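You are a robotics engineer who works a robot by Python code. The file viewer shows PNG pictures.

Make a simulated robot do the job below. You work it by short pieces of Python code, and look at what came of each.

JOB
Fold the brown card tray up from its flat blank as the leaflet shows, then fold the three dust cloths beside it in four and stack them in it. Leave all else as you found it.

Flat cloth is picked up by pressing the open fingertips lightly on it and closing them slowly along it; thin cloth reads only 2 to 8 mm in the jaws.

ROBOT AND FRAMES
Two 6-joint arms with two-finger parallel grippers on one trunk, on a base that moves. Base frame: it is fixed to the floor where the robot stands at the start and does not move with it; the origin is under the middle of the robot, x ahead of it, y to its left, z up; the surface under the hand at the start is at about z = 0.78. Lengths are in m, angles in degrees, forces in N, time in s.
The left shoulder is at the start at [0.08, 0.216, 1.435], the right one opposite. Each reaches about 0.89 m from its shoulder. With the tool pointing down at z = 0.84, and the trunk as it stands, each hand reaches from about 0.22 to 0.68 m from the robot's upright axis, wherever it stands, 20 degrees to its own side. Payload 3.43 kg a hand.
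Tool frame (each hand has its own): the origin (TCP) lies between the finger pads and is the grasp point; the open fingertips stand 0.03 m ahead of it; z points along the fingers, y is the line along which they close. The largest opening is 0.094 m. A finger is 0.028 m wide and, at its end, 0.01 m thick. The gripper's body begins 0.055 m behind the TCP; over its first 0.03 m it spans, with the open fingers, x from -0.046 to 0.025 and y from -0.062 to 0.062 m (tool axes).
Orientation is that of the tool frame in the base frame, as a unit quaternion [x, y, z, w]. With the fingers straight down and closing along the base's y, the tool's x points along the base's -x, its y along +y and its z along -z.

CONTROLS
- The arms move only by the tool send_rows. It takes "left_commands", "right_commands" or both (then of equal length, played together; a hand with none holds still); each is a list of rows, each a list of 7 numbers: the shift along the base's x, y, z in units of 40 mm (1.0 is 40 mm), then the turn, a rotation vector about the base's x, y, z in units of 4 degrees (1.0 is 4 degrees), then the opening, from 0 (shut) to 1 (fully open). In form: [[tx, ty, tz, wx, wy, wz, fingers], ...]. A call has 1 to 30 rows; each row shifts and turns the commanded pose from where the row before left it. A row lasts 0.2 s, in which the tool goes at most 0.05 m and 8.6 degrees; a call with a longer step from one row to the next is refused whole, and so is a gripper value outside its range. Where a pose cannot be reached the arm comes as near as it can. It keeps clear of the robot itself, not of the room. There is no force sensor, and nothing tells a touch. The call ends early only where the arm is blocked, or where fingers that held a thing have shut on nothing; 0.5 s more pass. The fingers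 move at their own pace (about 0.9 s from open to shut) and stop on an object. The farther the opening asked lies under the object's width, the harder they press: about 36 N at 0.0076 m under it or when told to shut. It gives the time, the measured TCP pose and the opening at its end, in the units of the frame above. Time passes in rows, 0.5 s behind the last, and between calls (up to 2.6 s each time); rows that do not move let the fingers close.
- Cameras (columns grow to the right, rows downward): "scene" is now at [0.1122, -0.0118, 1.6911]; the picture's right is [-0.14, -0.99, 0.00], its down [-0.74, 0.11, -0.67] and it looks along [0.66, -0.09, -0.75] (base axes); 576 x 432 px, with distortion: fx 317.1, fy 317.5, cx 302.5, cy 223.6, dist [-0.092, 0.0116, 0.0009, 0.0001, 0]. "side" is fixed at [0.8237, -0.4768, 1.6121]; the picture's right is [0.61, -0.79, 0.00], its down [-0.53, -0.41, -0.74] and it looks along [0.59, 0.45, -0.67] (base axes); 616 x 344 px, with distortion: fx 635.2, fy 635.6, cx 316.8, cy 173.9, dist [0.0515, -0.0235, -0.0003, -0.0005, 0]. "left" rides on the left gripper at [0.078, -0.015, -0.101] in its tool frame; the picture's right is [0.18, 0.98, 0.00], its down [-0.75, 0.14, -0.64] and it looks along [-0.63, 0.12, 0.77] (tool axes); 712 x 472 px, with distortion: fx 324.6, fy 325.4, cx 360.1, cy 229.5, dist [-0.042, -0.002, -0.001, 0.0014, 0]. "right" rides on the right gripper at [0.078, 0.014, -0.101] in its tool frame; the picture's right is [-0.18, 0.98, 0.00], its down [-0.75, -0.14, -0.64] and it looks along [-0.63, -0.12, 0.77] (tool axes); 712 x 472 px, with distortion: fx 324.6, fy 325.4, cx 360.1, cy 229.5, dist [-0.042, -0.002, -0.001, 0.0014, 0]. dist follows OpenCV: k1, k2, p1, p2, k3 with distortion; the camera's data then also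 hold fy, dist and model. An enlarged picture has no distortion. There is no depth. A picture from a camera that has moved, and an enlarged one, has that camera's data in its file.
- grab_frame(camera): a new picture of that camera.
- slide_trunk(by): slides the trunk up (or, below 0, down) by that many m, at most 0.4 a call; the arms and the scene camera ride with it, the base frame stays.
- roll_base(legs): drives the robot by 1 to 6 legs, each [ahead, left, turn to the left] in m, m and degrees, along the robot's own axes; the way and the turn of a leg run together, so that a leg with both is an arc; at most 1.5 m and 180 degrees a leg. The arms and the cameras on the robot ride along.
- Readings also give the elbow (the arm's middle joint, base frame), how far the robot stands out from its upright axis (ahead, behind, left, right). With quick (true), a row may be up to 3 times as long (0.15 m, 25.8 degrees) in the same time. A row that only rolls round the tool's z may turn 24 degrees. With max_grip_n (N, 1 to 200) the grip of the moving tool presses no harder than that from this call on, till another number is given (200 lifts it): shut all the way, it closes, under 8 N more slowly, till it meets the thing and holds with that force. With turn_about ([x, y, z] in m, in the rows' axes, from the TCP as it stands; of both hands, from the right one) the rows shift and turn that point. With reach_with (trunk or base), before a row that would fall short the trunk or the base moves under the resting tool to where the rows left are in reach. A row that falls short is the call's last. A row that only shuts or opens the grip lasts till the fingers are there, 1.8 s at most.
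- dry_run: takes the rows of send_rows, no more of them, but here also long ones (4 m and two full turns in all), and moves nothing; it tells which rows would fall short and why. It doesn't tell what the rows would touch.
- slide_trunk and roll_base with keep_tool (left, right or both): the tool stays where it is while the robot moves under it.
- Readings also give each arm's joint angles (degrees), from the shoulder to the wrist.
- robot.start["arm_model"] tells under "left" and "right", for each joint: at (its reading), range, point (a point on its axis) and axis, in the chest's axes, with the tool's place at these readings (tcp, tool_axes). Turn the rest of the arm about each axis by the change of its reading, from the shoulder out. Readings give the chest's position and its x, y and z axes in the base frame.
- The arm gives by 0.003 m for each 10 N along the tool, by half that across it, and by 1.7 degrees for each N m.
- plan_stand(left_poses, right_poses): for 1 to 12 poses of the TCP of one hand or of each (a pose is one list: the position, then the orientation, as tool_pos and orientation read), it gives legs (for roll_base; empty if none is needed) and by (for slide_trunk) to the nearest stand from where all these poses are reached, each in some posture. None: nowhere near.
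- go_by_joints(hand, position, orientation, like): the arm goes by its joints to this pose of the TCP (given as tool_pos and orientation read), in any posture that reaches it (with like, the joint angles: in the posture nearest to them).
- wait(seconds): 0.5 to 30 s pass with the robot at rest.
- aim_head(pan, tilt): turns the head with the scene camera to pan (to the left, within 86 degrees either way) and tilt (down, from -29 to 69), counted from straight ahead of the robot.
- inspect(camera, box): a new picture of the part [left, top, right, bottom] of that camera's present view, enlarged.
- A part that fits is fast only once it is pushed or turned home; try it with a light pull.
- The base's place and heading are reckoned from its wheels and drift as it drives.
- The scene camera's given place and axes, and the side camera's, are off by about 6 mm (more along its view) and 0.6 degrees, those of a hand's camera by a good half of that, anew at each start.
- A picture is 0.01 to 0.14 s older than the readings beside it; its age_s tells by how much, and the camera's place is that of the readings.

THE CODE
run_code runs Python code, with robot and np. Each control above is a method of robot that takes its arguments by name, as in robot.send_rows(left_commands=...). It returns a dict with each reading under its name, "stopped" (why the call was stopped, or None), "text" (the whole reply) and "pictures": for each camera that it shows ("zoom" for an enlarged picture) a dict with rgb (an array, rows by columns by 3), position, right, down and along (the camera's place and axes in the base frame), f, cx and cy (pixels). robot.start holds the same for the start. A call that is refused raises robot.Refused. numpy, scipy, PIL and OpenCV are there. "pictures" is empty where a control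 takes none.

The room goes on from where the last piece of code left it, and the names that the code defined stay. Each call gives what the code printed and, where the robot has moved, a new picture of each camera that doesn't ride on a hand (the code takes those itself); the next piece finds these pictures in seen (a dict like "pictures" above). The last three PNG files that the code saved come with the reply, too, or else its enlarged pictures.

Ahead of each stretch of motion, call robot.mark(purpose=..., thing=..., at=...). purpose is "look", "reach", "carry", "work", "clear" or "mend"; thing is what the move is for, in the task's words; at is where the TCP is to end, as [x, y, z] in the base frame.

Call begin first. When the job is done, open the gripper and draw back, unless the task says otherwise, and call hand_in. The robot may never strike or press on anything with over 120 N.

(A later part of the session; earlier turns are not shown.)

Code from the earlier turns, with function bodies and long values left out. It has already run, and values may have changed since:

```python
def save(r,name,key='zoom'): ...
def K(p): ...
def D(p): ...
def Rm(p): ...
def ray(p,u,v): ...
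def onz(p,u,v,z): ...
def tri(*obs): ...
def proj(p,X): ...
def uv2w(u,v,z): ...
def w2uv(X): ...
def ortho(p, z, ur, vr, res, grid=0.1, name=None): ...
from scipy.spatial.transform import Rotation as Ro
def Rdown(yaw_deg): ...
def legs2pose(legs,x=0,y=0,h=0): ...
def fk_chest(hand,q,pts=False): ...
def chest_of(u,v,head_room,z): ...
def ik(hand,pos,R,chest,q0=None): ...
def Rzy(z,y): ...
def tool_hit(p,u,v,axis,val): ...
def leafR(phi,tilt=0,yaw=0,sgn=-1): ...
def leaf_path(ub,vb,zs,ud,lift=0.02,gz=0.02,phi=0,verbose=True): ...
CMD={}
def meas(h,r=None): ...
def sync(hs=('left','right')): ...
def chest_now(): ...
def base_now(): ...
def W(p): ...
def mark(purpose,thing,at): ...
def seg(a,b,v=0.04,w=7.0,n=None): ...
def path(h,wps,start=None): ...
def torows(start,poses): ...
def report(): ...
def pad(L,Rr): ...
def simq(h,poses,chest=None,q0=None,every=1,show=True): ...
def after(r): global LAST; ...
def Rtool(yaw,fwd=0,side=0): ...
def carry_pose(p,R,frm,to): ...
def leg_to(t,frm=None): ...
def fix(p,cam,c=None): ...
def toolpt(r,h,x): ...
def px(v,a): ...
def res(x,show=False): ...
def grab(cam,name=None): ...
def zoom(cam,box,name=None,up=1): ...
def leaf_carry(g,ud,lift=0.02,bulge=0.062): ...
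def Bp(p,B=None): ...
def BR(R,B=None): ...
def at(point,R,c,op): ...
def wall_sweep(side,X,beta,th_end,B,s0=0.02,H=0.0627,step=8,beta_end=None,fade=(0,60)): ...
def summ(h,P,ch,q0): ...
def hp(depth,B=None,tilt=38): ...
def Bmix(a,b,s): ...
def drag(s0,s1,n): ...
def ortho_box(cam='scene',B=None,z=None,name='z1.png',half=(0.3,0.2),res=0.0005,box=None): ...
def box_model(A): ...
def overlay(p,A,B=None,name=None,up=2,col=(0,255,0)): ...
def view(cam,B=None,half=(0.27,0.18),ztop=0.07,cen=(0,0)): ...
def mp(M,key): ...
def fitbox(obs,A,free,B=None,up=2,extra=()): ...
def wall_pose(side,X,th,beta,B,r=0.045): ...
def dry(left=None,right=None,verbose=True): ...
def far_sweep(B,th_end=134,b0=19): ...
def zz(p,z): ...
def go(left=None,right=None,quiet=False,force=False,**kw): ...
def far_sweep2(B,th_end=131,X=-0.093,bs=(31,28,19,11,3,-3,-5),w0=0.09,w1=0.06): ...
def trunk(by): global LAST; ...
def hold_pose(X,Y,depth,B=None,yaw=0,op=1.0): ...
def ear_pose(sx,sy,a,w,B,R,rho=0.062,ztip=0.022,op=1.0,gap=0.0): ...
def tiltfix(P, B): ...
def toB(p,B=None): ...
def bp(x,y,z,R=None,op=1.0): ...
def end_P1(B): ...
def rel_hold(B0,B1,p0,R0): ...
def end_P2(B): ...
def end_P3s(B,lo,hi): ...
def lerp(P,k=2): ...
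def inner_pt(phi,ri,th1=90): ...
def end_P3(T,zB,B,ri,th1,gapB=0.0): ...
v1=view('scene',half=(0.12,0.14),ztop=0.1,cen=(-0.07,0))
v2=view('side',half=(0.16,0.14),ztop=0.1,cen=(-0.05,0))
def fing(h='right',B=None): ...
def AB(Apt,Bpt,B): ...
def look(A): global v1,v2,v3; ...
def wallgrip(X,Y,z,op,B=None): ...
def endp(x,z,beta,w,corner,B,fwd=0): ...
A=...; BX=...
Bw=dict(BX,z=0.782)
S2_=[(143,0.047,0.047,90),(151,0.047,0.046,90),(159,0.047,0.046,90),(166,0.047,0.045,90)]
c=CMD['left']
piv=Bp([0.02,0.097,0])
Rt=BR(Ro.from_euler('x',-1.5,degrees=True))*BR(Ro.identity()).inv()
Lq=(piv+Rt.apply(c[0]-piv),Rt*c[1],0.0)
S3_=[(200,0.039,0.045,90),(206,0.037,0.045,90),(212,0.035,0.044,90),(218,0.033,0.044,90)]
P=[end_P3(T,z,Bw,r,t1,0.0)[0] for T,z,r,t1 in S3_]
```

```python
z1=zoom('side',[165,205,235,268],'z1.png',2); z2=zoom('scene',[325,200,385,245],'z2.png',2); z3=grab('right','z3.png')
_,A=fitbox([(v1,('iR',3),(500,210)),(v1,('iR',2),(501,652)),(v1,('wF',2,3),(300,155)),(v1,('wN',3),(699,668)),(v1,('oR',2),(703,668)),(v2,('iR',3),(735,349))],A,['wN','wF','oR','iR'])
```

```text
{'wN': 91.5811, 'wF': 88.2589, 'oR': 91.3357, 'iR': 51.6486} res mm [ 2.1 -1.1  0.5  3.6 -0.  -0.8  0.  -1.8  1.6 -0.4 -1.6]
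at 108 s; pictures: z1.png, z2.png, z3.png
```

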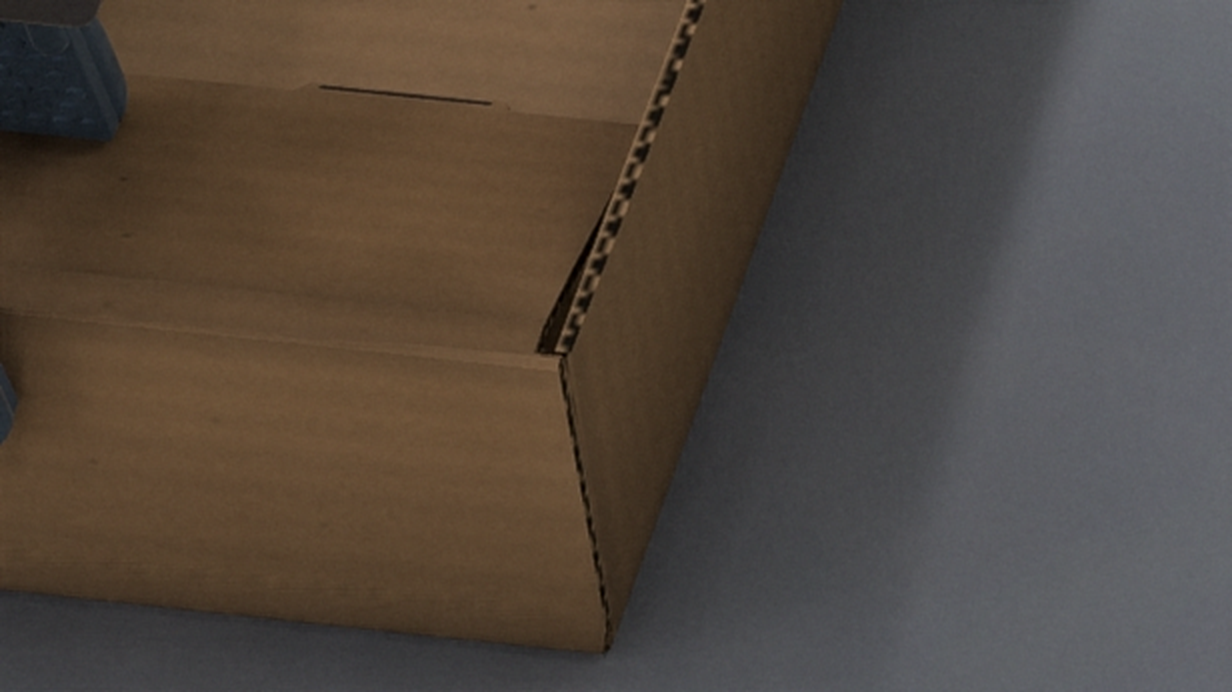

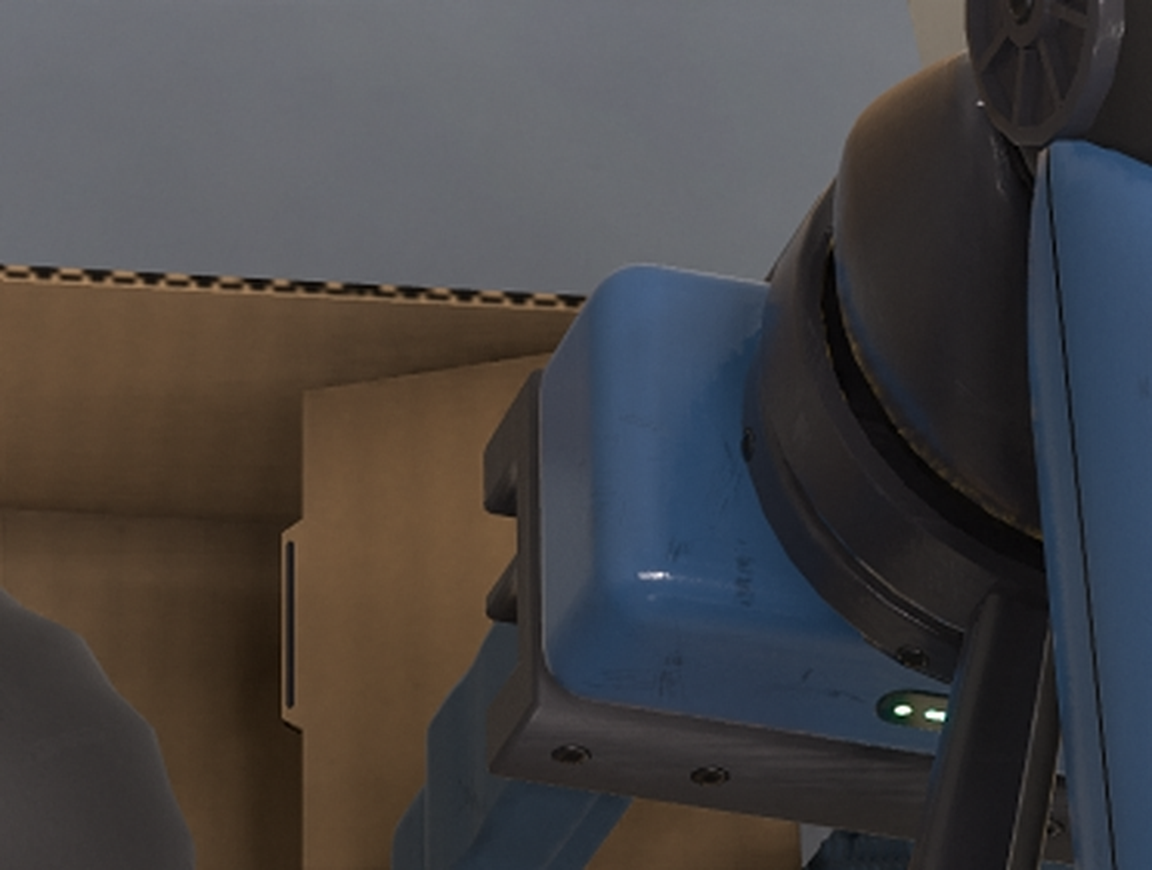

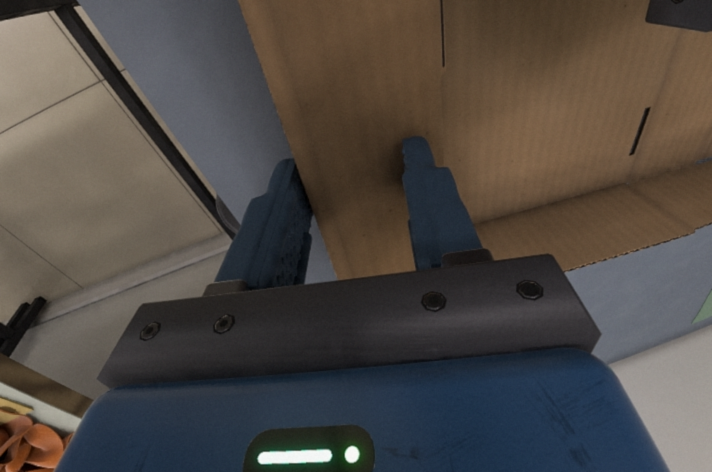

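```python
c=CMD['left']
go([(zz(c[0],0.812),c[1],0.0),(zz(c[0],0.818),c[1],0.0),(zz(c[0],0.818),c[1],0.25)]); print(fing())
look(A)
```

```text
left [ 1.2171 -0.4948  0.8177] err mm [-0.8  0.7 -0.3] deg 0.2 w 0.0233 q [-41.1, 7.2, 0.0, 98.0, -0.9, -104.1, -55.6]
right [ 1.0906 -0.5771  0.8514] err mm [ 1.3 -0.6  3. ] deg 0.5 w 0.0425 q [-0.9, 5.8, 0.0, 105.3, 11.1, -108.9, 11.3]
t 109.5 chest z 1.3298 stopped None
{'Ao': (-0.0519, 0.0457), 'Ap': (-0.0421, 0.0438), 'B': (-0.0003, 0.036)}
at 110 s; pictures: scene, side, z1.png, z2.png, z3.png
```

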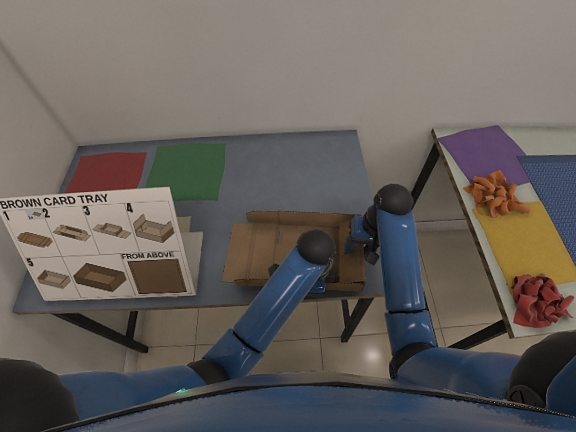

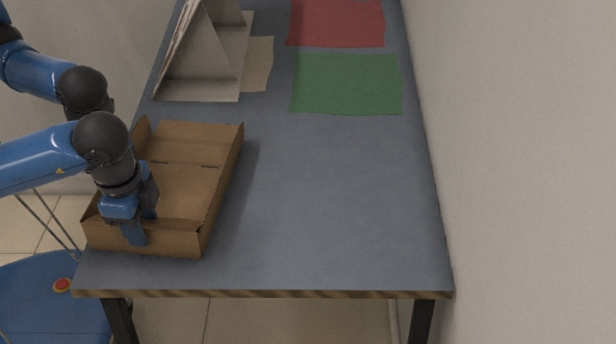

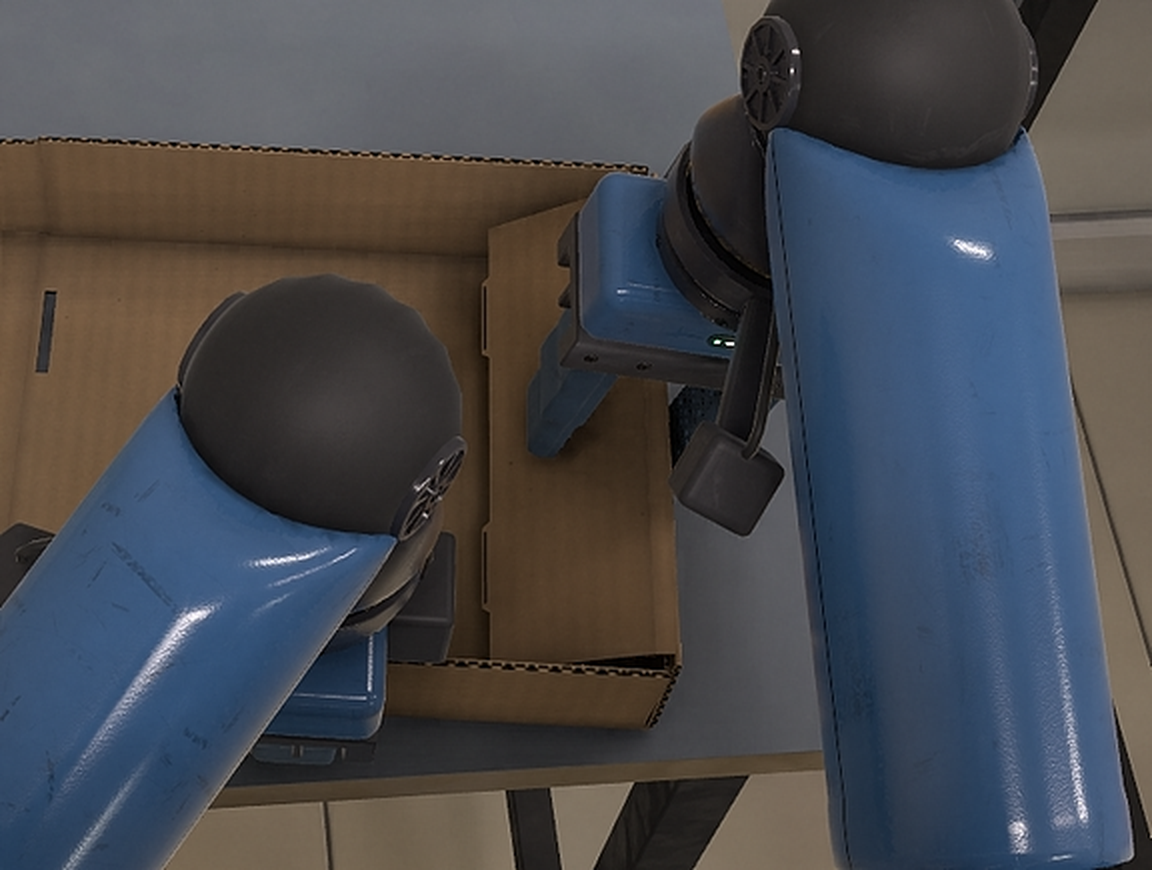

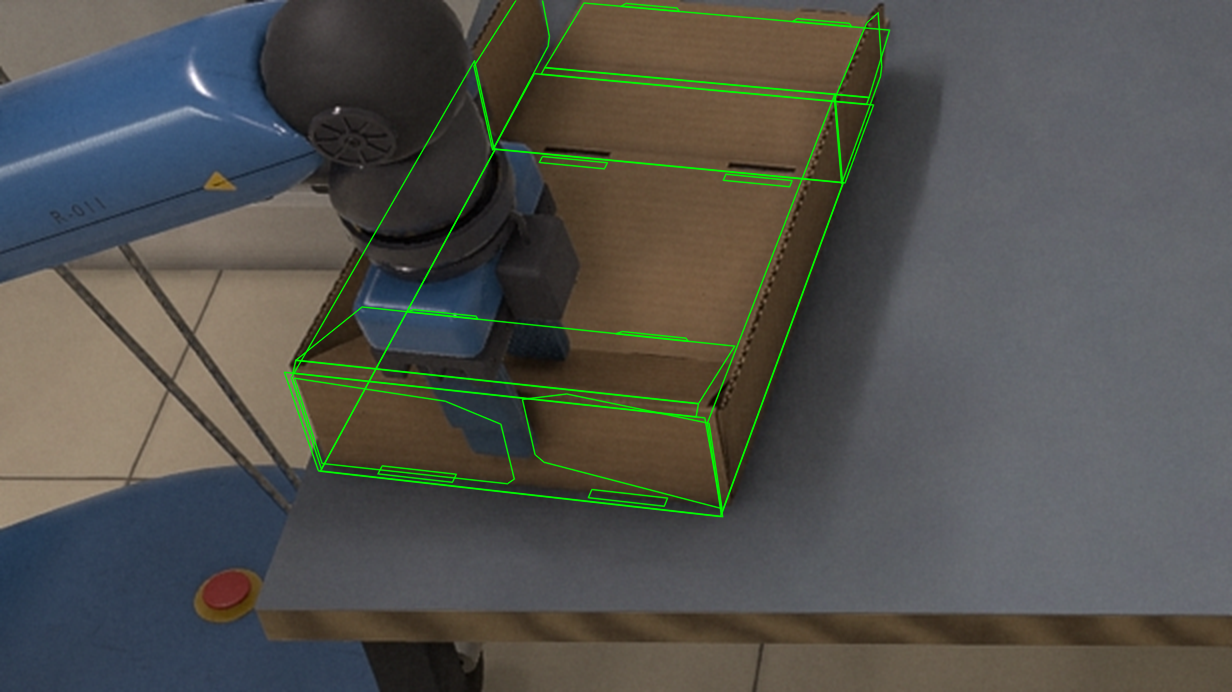

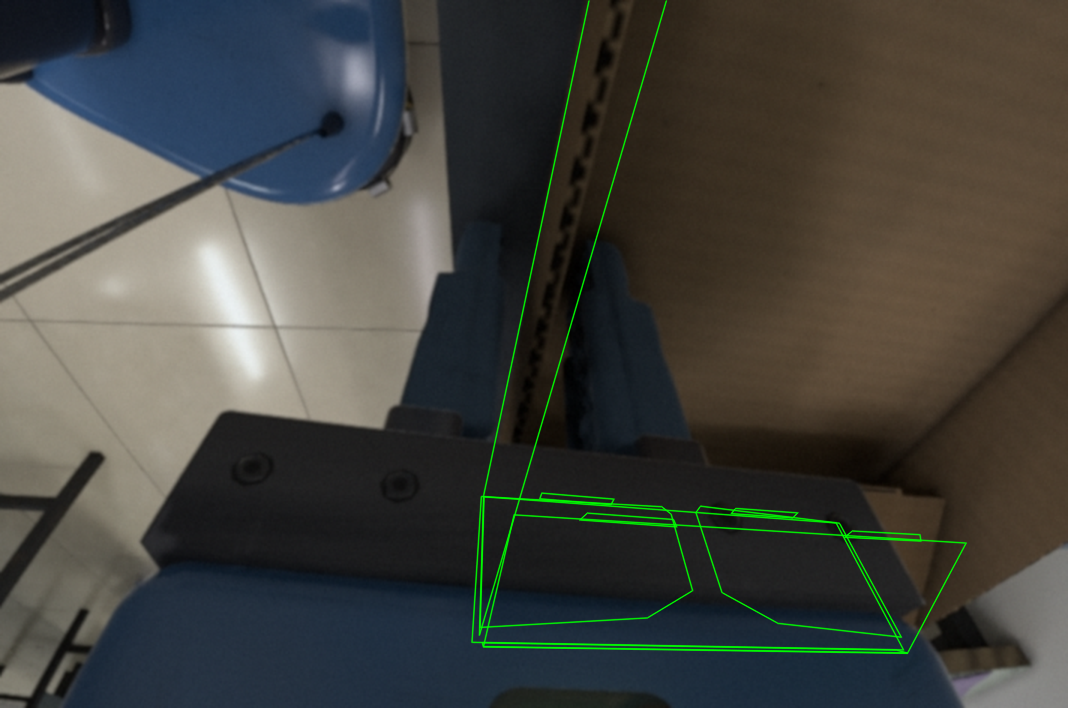

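```python
import inspect as _insp
BX['u']=1.199; BX['v']=-0.591
A=dict(wN=88,wF=88,eRN=90,eRF=90,oR=90,tR=62,iR=63)
look(A)
v4=grab('right'); overlay(v4,A,BX,'z3.png',1.5)
report(); print(fing('right',dict(BX,z=0.782)))
```

```text
left [ 1.2171 -0.4948  0.8177] err mm [-0.8  0.7 -0.3] deg 0.2 w 0.0233 q [-41.1, 7.2, 0.0, 98.0, -0.9, -104.1, -55.6]
right [ 1.0906 -0.5771  0.8514] err mm [ 1.3 -0.6  3. ] deg 0.5 w 0.0425 q [-0.9, 5.8, 0.0, 105.3, 11.1, -108.9, 11.3]
t 109.5 chest z 1.3298 stopped None
{'Ao': (-0.0434, 0.0457), 'Ap': (-0.0336, 0.0438), 'B': (0.0082, 0.036)}
at 110 s; pictures: z1.png, z2.png, z3.png
```

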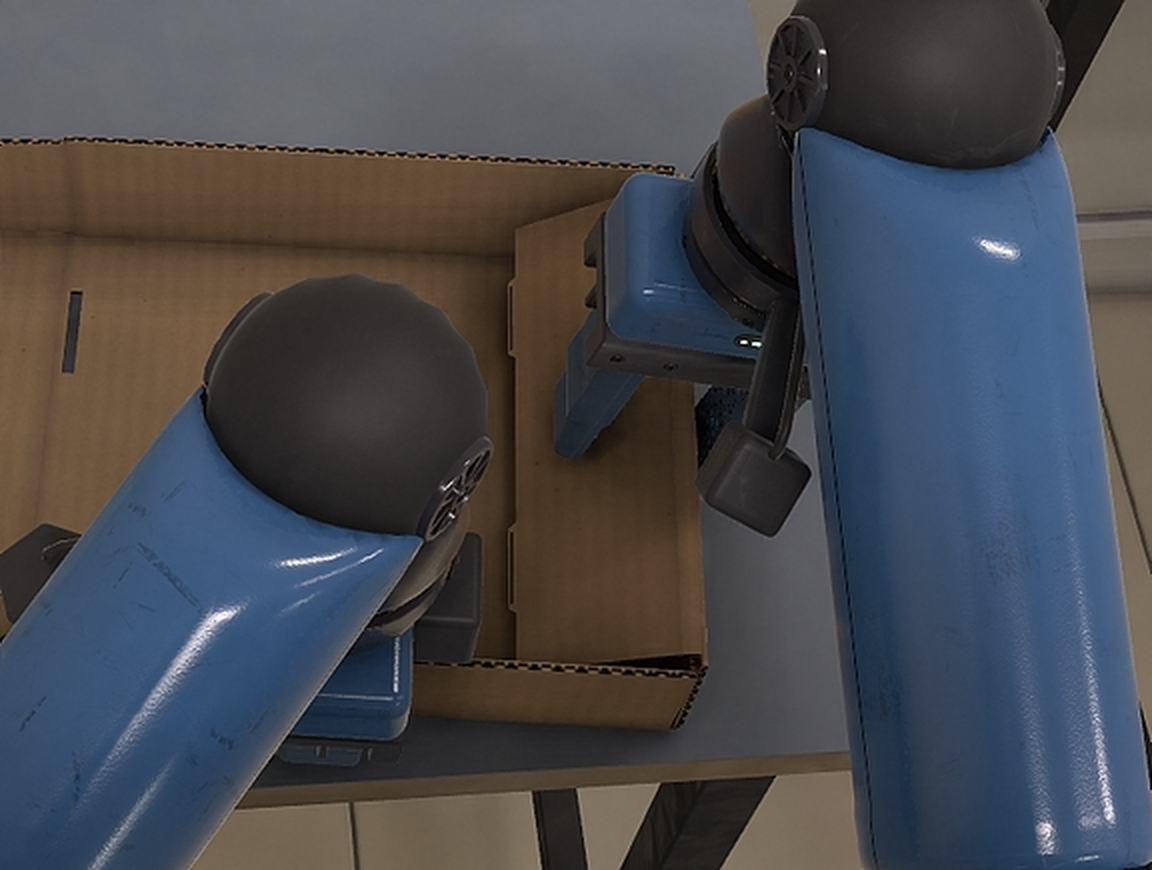

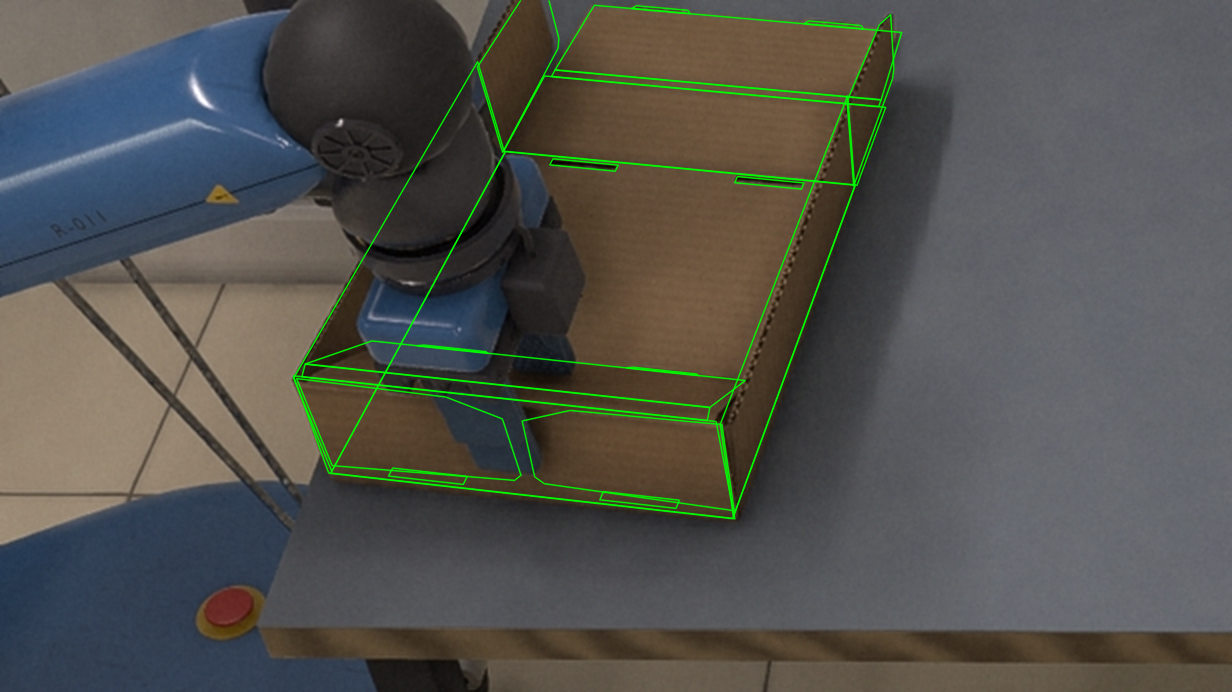

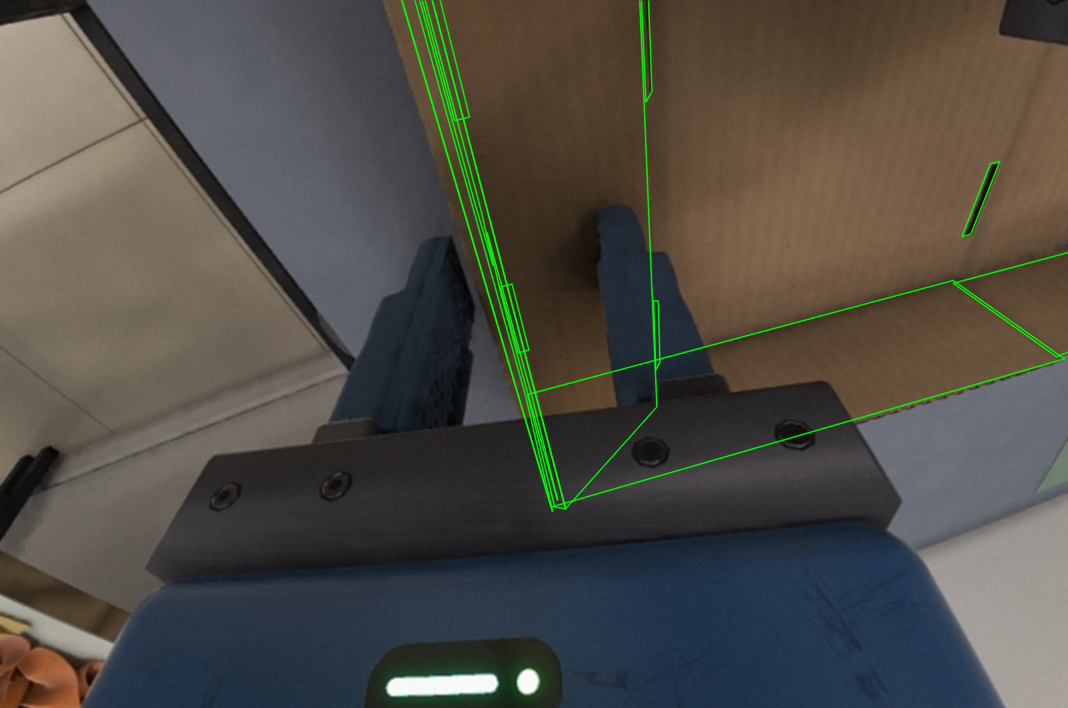

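```python
Bw=dict(BX,z=0.782)
for T,zB,ri in ((218,0.033,0.044),(228,0.031,0.044),(238,0.029,0.044),(248,0.027,0.044),(258,0.025,0.043),(266,0.024,0.042),(270,0.024,0.042)):
    p,b,w=end_P3(T,zB,Bw,ri,90,0.003); print(T,p[0].round(4),round(b,1),round(w,4),inner_pt(T-90,ri).round(4))
print(CMD['right'][0],CMD['right'][2]*0.094)
```

```text
218 [ 1.0965 -0.5773  0.8485] 9.9 0.0456 [-0.0407  0.0408]
228 [ 1.0966 -0.5773  0.8447] 5.1 0.0402 [-0.0359  0.0346]
238 [ 1.096  -0.5772  0.8412] 0.5 0.0342 [-0.03    0.0293]
248 [ 1.095  -0.5771  0.838 ] -3.8 0.0277 [-0.0234  0.0252]
258 [ 1.092  -0.5767  0.836 ] -5.1 0.0203 [-0.016   0.0232]
266 [ 1.0889 -0.5763  0.8353] -4.9 0.0143 [-0.01    0.0228]
270 [ 1.0891 -0.5763  0.8349] -8.1 0.0114 [-0.0071  0.0224]
[ 1.0893 -0.5765  0.8484] 0.04266303089804611
at 110 s; pictures: none, as the robot has not moved
```

```python
P=[CMD['right']]+[endp(x,z,b,w,'B',Bw) for x,z,b,w in ((0.006,0.032,7,0.041),(0.0045,0.029,3,0.036),(0.004,0.026,0,0.029),(0.0035,0.024,0,0.022),(0.0035,0.024,0,0.016))]
R_=lerp(P,2)
mark('work','card tray: fold the right inner wall down',R_[-1][0])
go(right=R_)
print(fing('right'))
A.update(tR=85,iR=85)
look(A); v4=grab('right'); overlay(v4,A,BX,'z3.png',1.5)
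```

```text
left [ 1.2174 -0.4945  0.8176] err mm [-0.5  1.  -0.4] deg 0.2 w 0.0233 q [-41.1, 7.2, 0.0, 97.9, -0.9, -104.1, -55.6]
right [ 1.0902 -0.5766  0.841 ] err mm [ 2.2 -0.4  5. ] deg 1.8 w 0.0215 q [-5.3, 6.4, 0.0, 103.2, 1.8, -109.0, 12.5]
t 112.4 chest z 1.3299 stopped None
{'Ao': (-0.0284, 0.0297), 'Ap': (-0.0184, 0.0293), 'B': (0.0031, 0.0287)}
at 112 s; pictures: scene, side, z1.png, z2.png, z3.png
```

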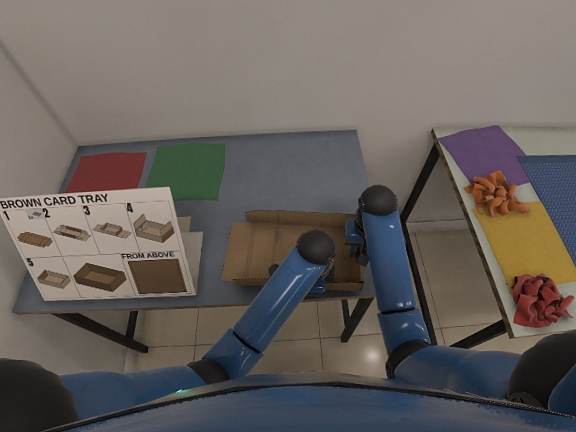

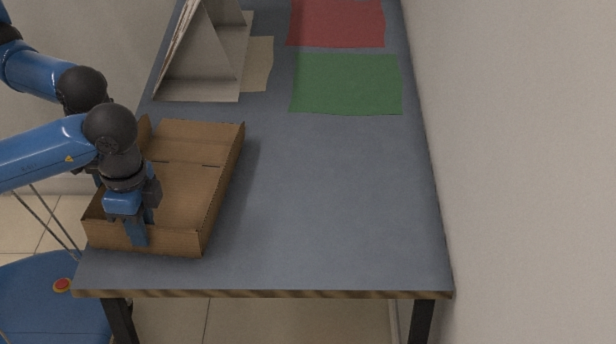

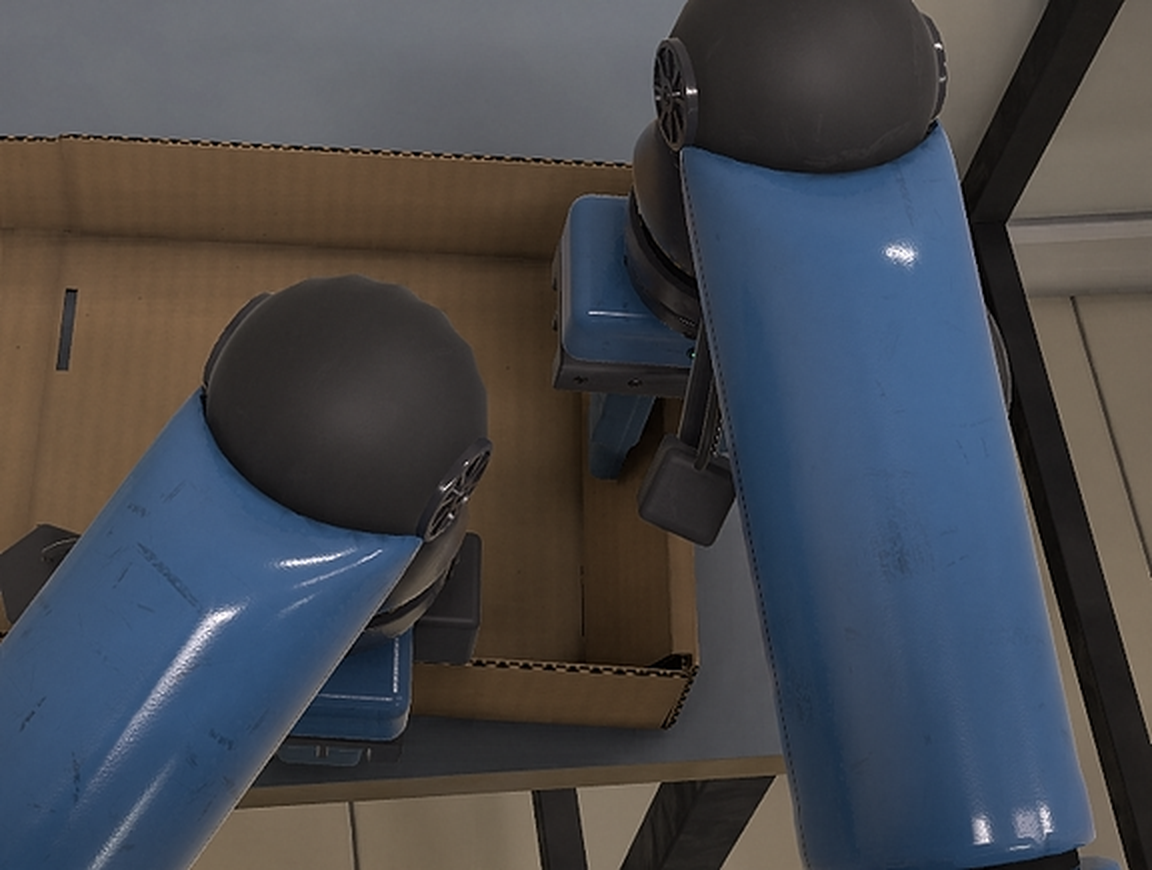

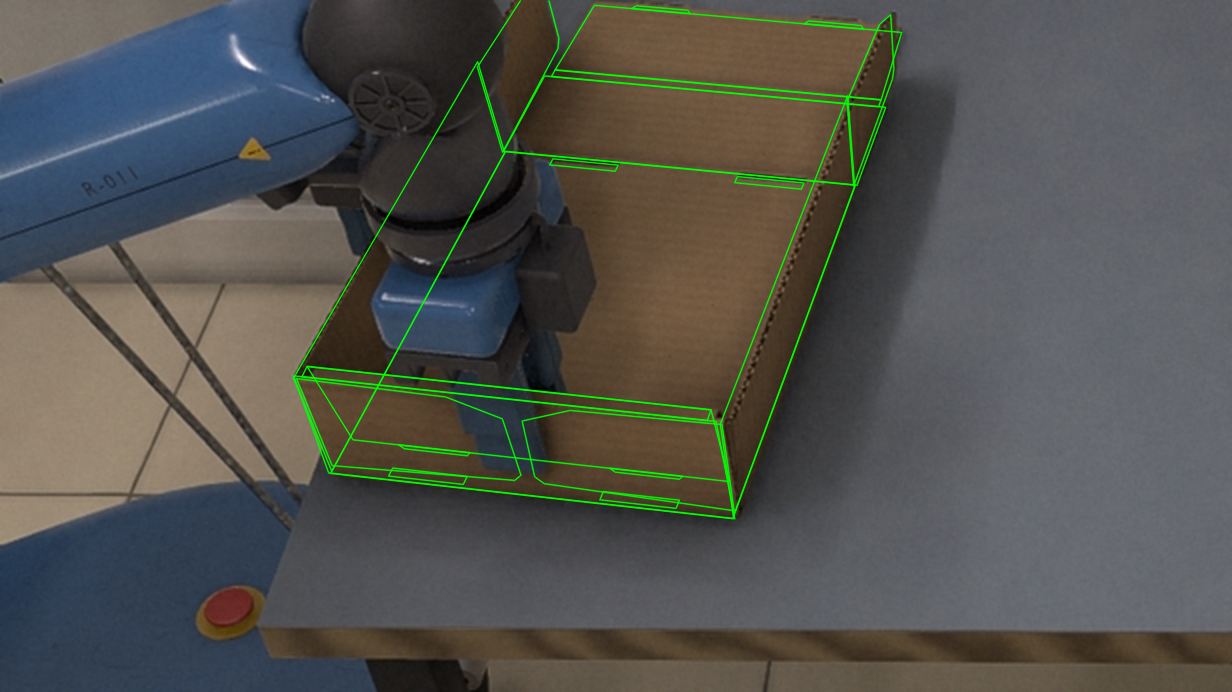

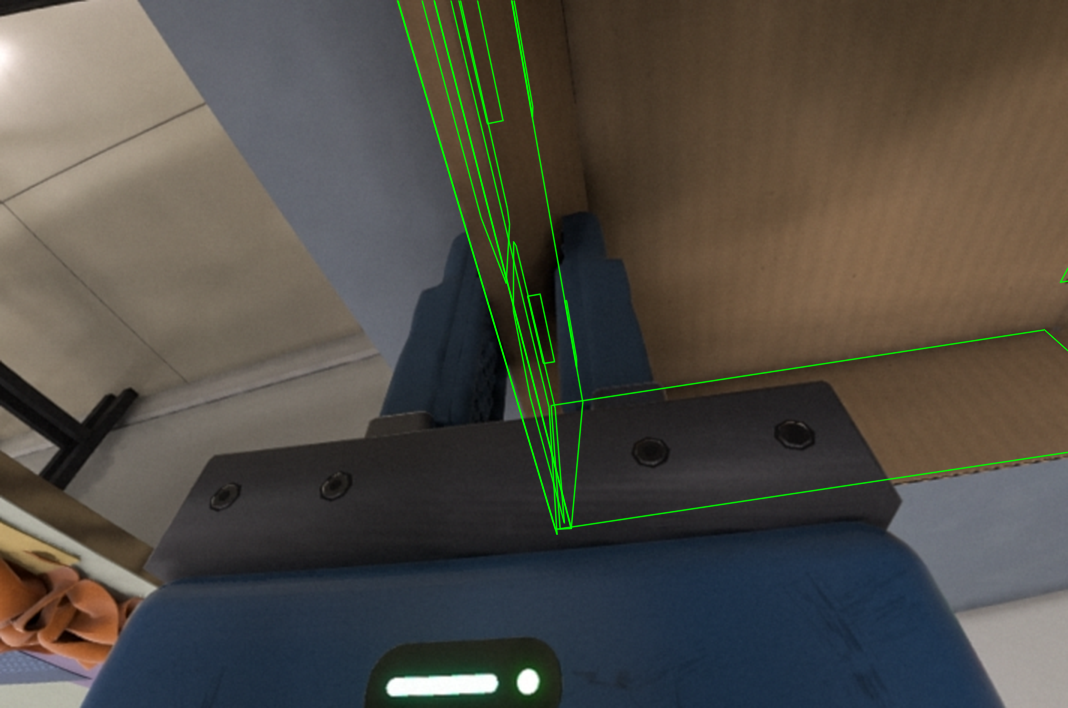

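```python
def zb(cam,pts,name,pad=6,B=None,up=1):
    full=grab(cam); X=np.array([Bp(q,B) for q in pts]); c=proj(full,uv2w(X[:,0],X[:,1],X[:,2])); H_,W_=full['rgb'].shape[:2]
    z=zoom(cam,[max(0,c[:,0].min()-pad),max(0,c[:,1].min()-pad),min(W_,c[:,0].max()+pad),min(H_,c[:,1].max()+pad)],name,up); return z
z1=zb('scene',[(-0.13,0.11,0.07),(-0.07,0.0,0),(-0.07,0.11,0),(-0.13,0.0,0.07)],'z1.png',up=2)
z2=zb('side',[(-0.13,-0.11,0.07),(-0.13,-0.11,0),(-0.07,-0.03,0.07),(-0.13,-0.03,0.0)],'z2.png',up=2)
z3=grab('left'); overlay(z3,{},dict(BX,z=-5),'z3.png',1.5)
```

```text
at 112 s; pictures: z1.png, z2.png, z3.png
```

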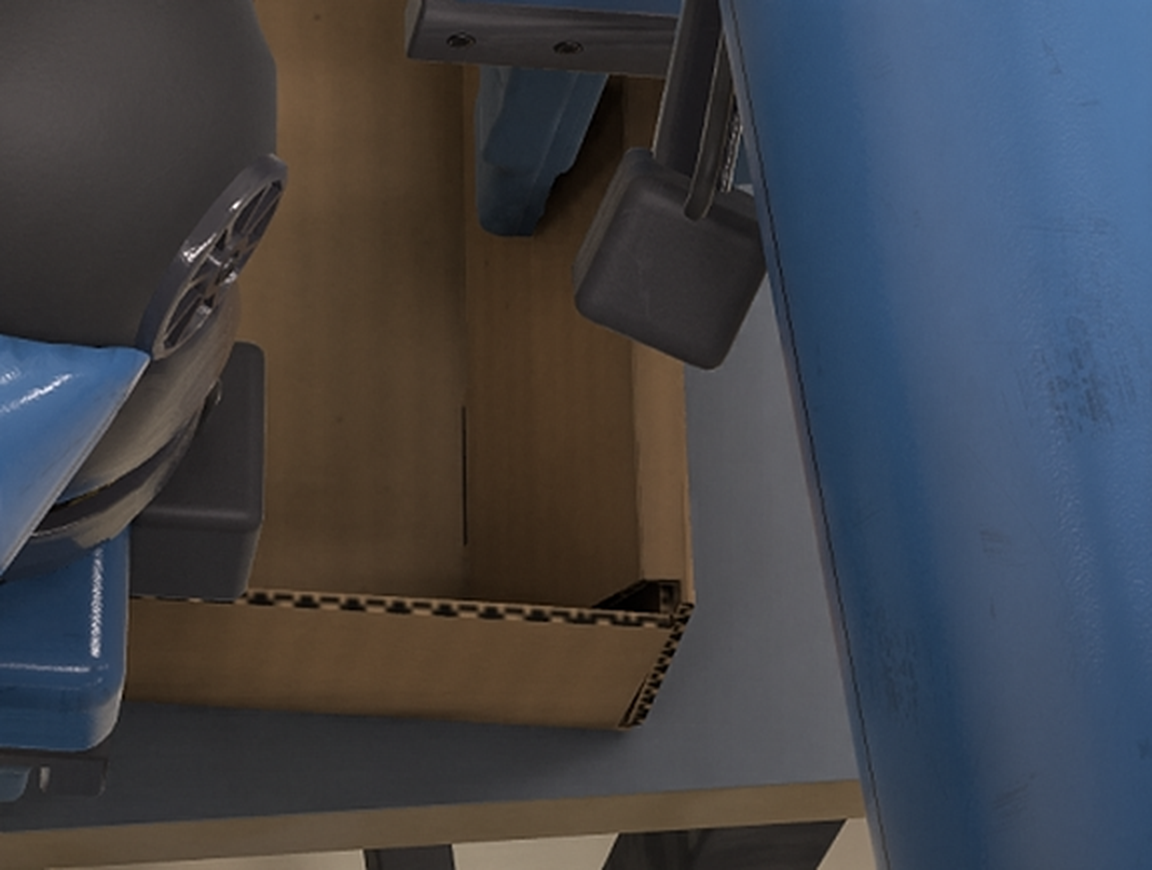

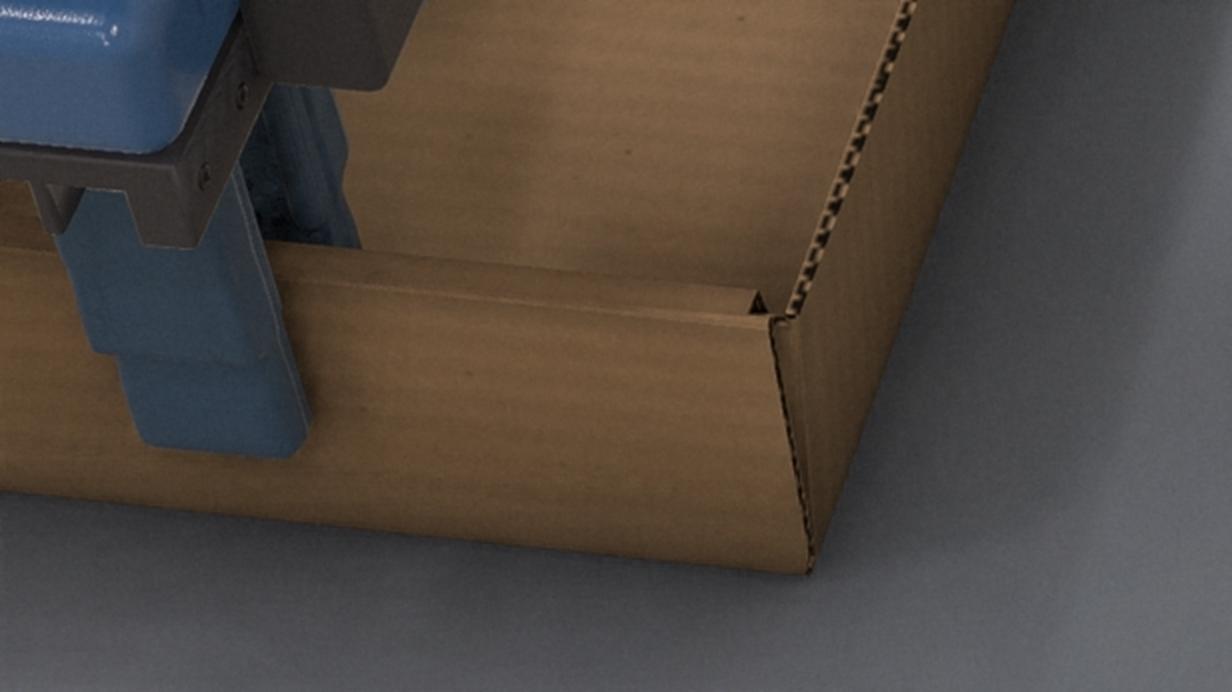

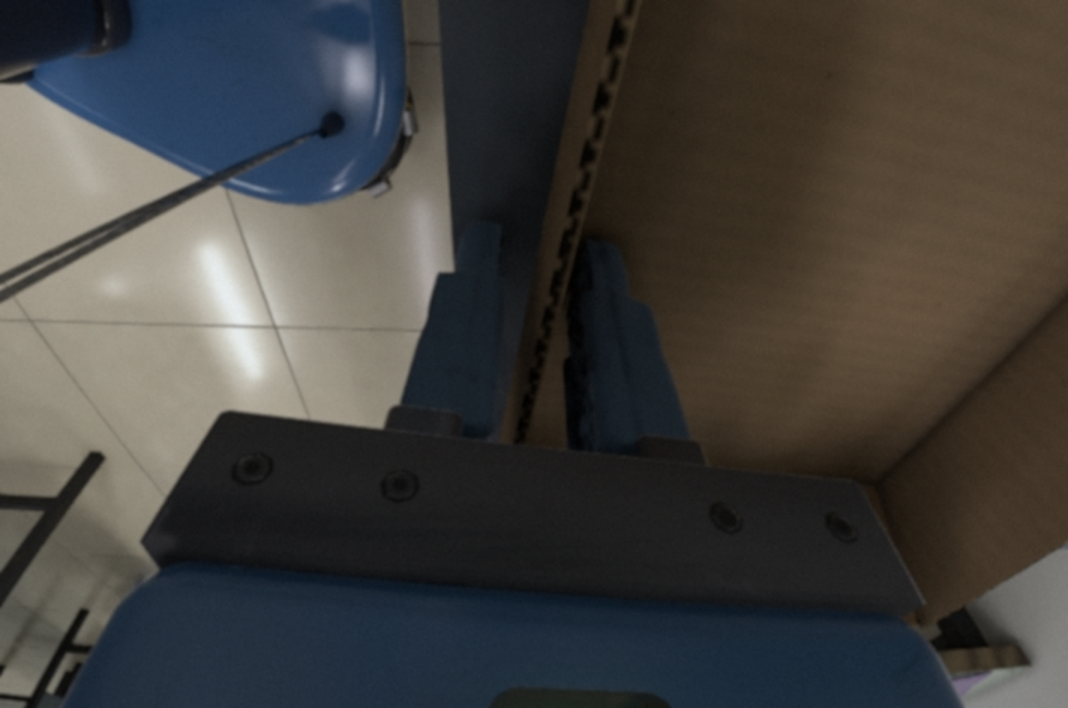

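```python
def pB(p,x,y,z,up=2,B=None):
    B=B or BX
    o,d=ray(p,(x+0.5)/up-0.5,(y+0.5)/up-0.5); zz_=B['z']+z; X=o+d*(zz_-o[2])/d[2]; return toB(w2uv(X),B).round(4)
print(pB(z1,464,405,0.001),pB(z1,465,545,0.001),pB(z1,465,300,0.001),pB(z1,625,727,0),pB(z1,642,580,0.067),pB(z1,682,582,0.067))
print(pB(z2,808,573,0),pB(z2,770,318,0.066),pB(z2,755,290,0.067))
A.update(tR=80,iR=82)
overlay(z1,A,BX,'z1.png'); overlay(z2,A,BX,'z2.png')
```

```text
[-0.0848  0.0343  0.001 ] [-0.0848  0.0622  0.001 ] [-0.0851  0.0127  0.001 ] [-0.1136  0.0947  0.    ] [-0.106   0.0935  0.067 ] [-0.1127  0.0933  0.067 ]
[-0.1161 -0.0999  0.    ] [-0.1161 -0.1017  0.066 ] [-0.1111 -0.0978  0.067 ]
at 112 s; pictures: z1.png, z2.png
```

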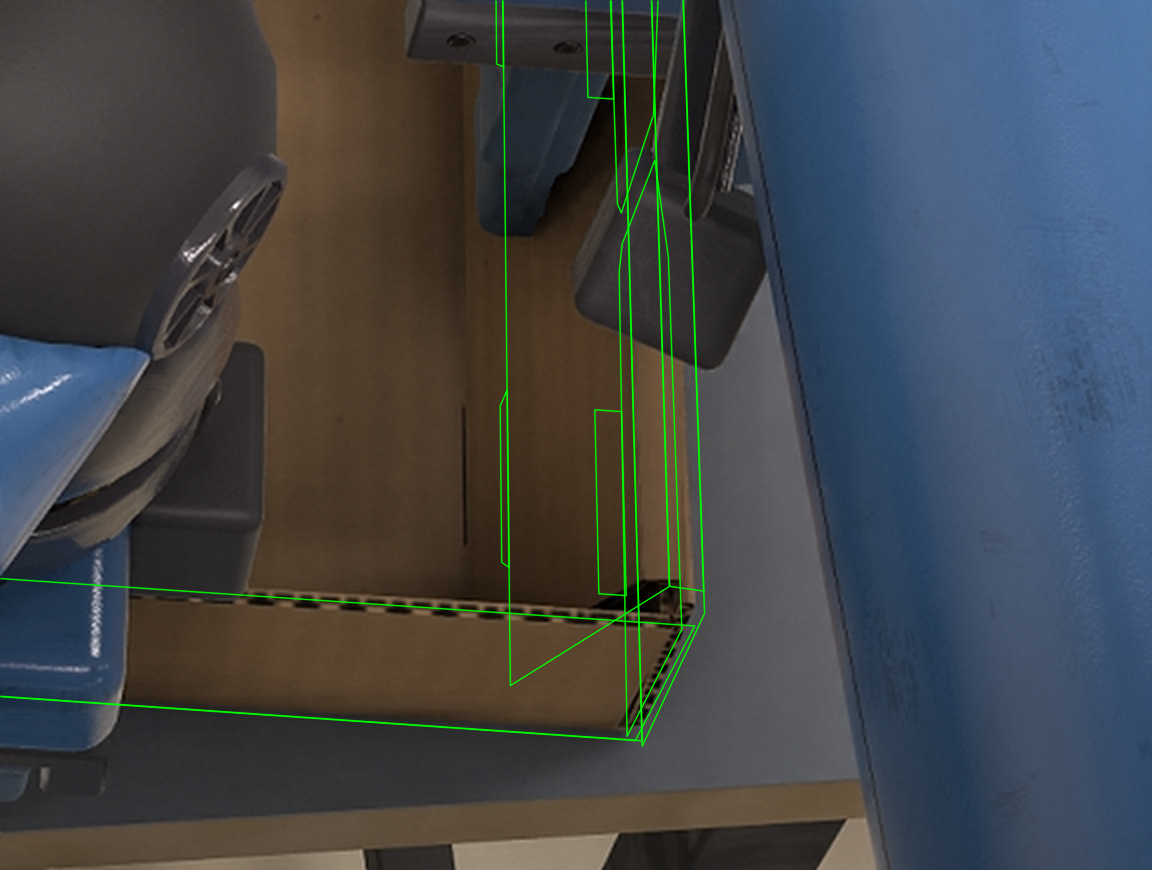

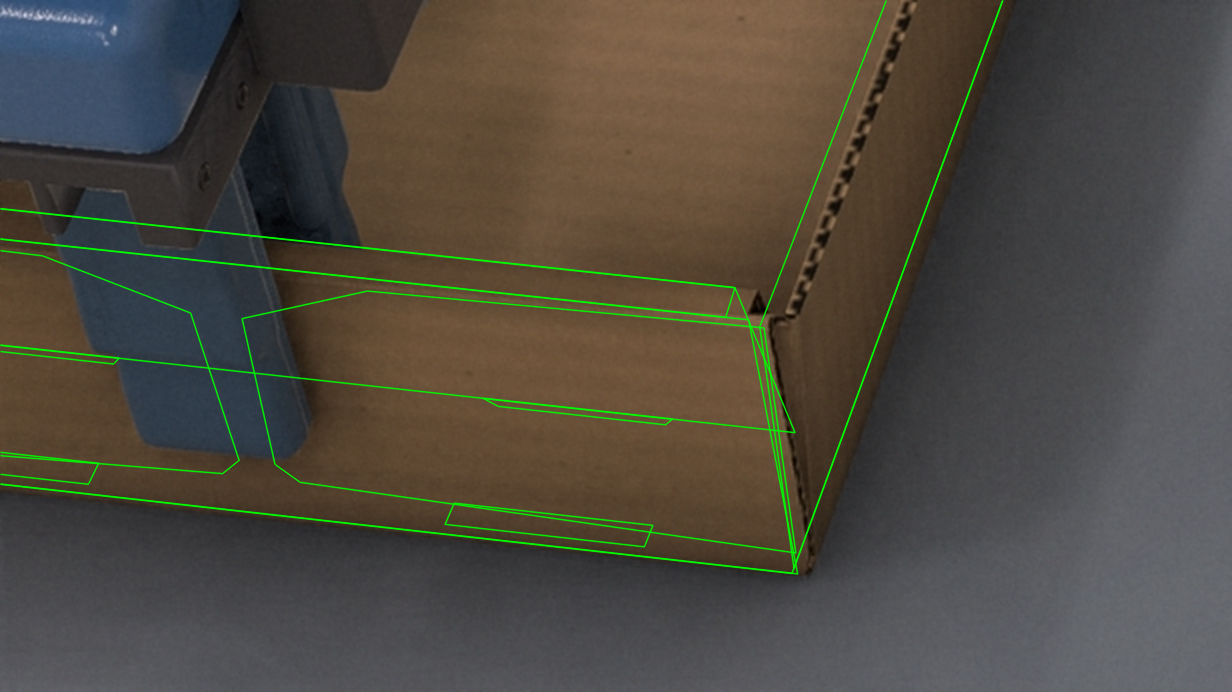

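```python
P=[CMD['right']]+[endp(x,z,b,w,'B',Bw) for x,z,b,w in ((0.0025,0.031,0,0.016),(0.001,0.032,0,0.010),(-0.001,0.032,0,0.006))]
R_=lerp(P,2)+[P[-1]]*1
mark('work','card tray: press the right inner wall out against the ears',R_[-1][0])
go(right=R_)
print(fing('right'))
z1=zb('scene',[(-0.13,0.11,0.07),(-0.07,0.0,0),(-0.07,0.11,0),(-0.13,0.0,0.07)],'z1.png',up=2)
z2=zb('side',[(-0.13,-0.11,0.07),(-0.13,-0.11,0),(-0.07,-0.03,0.07),(-0.13,-0.03,0.0)],'z2.png',up=2)
v4=grab('right'); overlay(v4,{},dict(BX,z=-5),'z3.png',1.5)
```

```text
left [ 1.217  -0.4947  0.8175] err mm [-0.9  0.8 -0.5] deg 0.2 w 0.0233 q [-41.1, 7.2, 0.0, 97.9, -0.9, -104.1, -55.6]
right [ 1.0881 -0.5763  0.8468] err mm [ 0.6 -0.2  2.8] deg 2.0 w 0.0185 q [-5.1, 6.5, 0.0, 104.2, 1.9, -110.1, 12.4]
t 114.7 chest z 1.3299 stopped None
{'Ao': (-0.0249, 0.0355), 'Ap': (-0.0149, 0.0351), 'B': (0.0036, 0.0345)}
at 115 s; pictures: scene, side, z1.png, z2.png, z3.png
```

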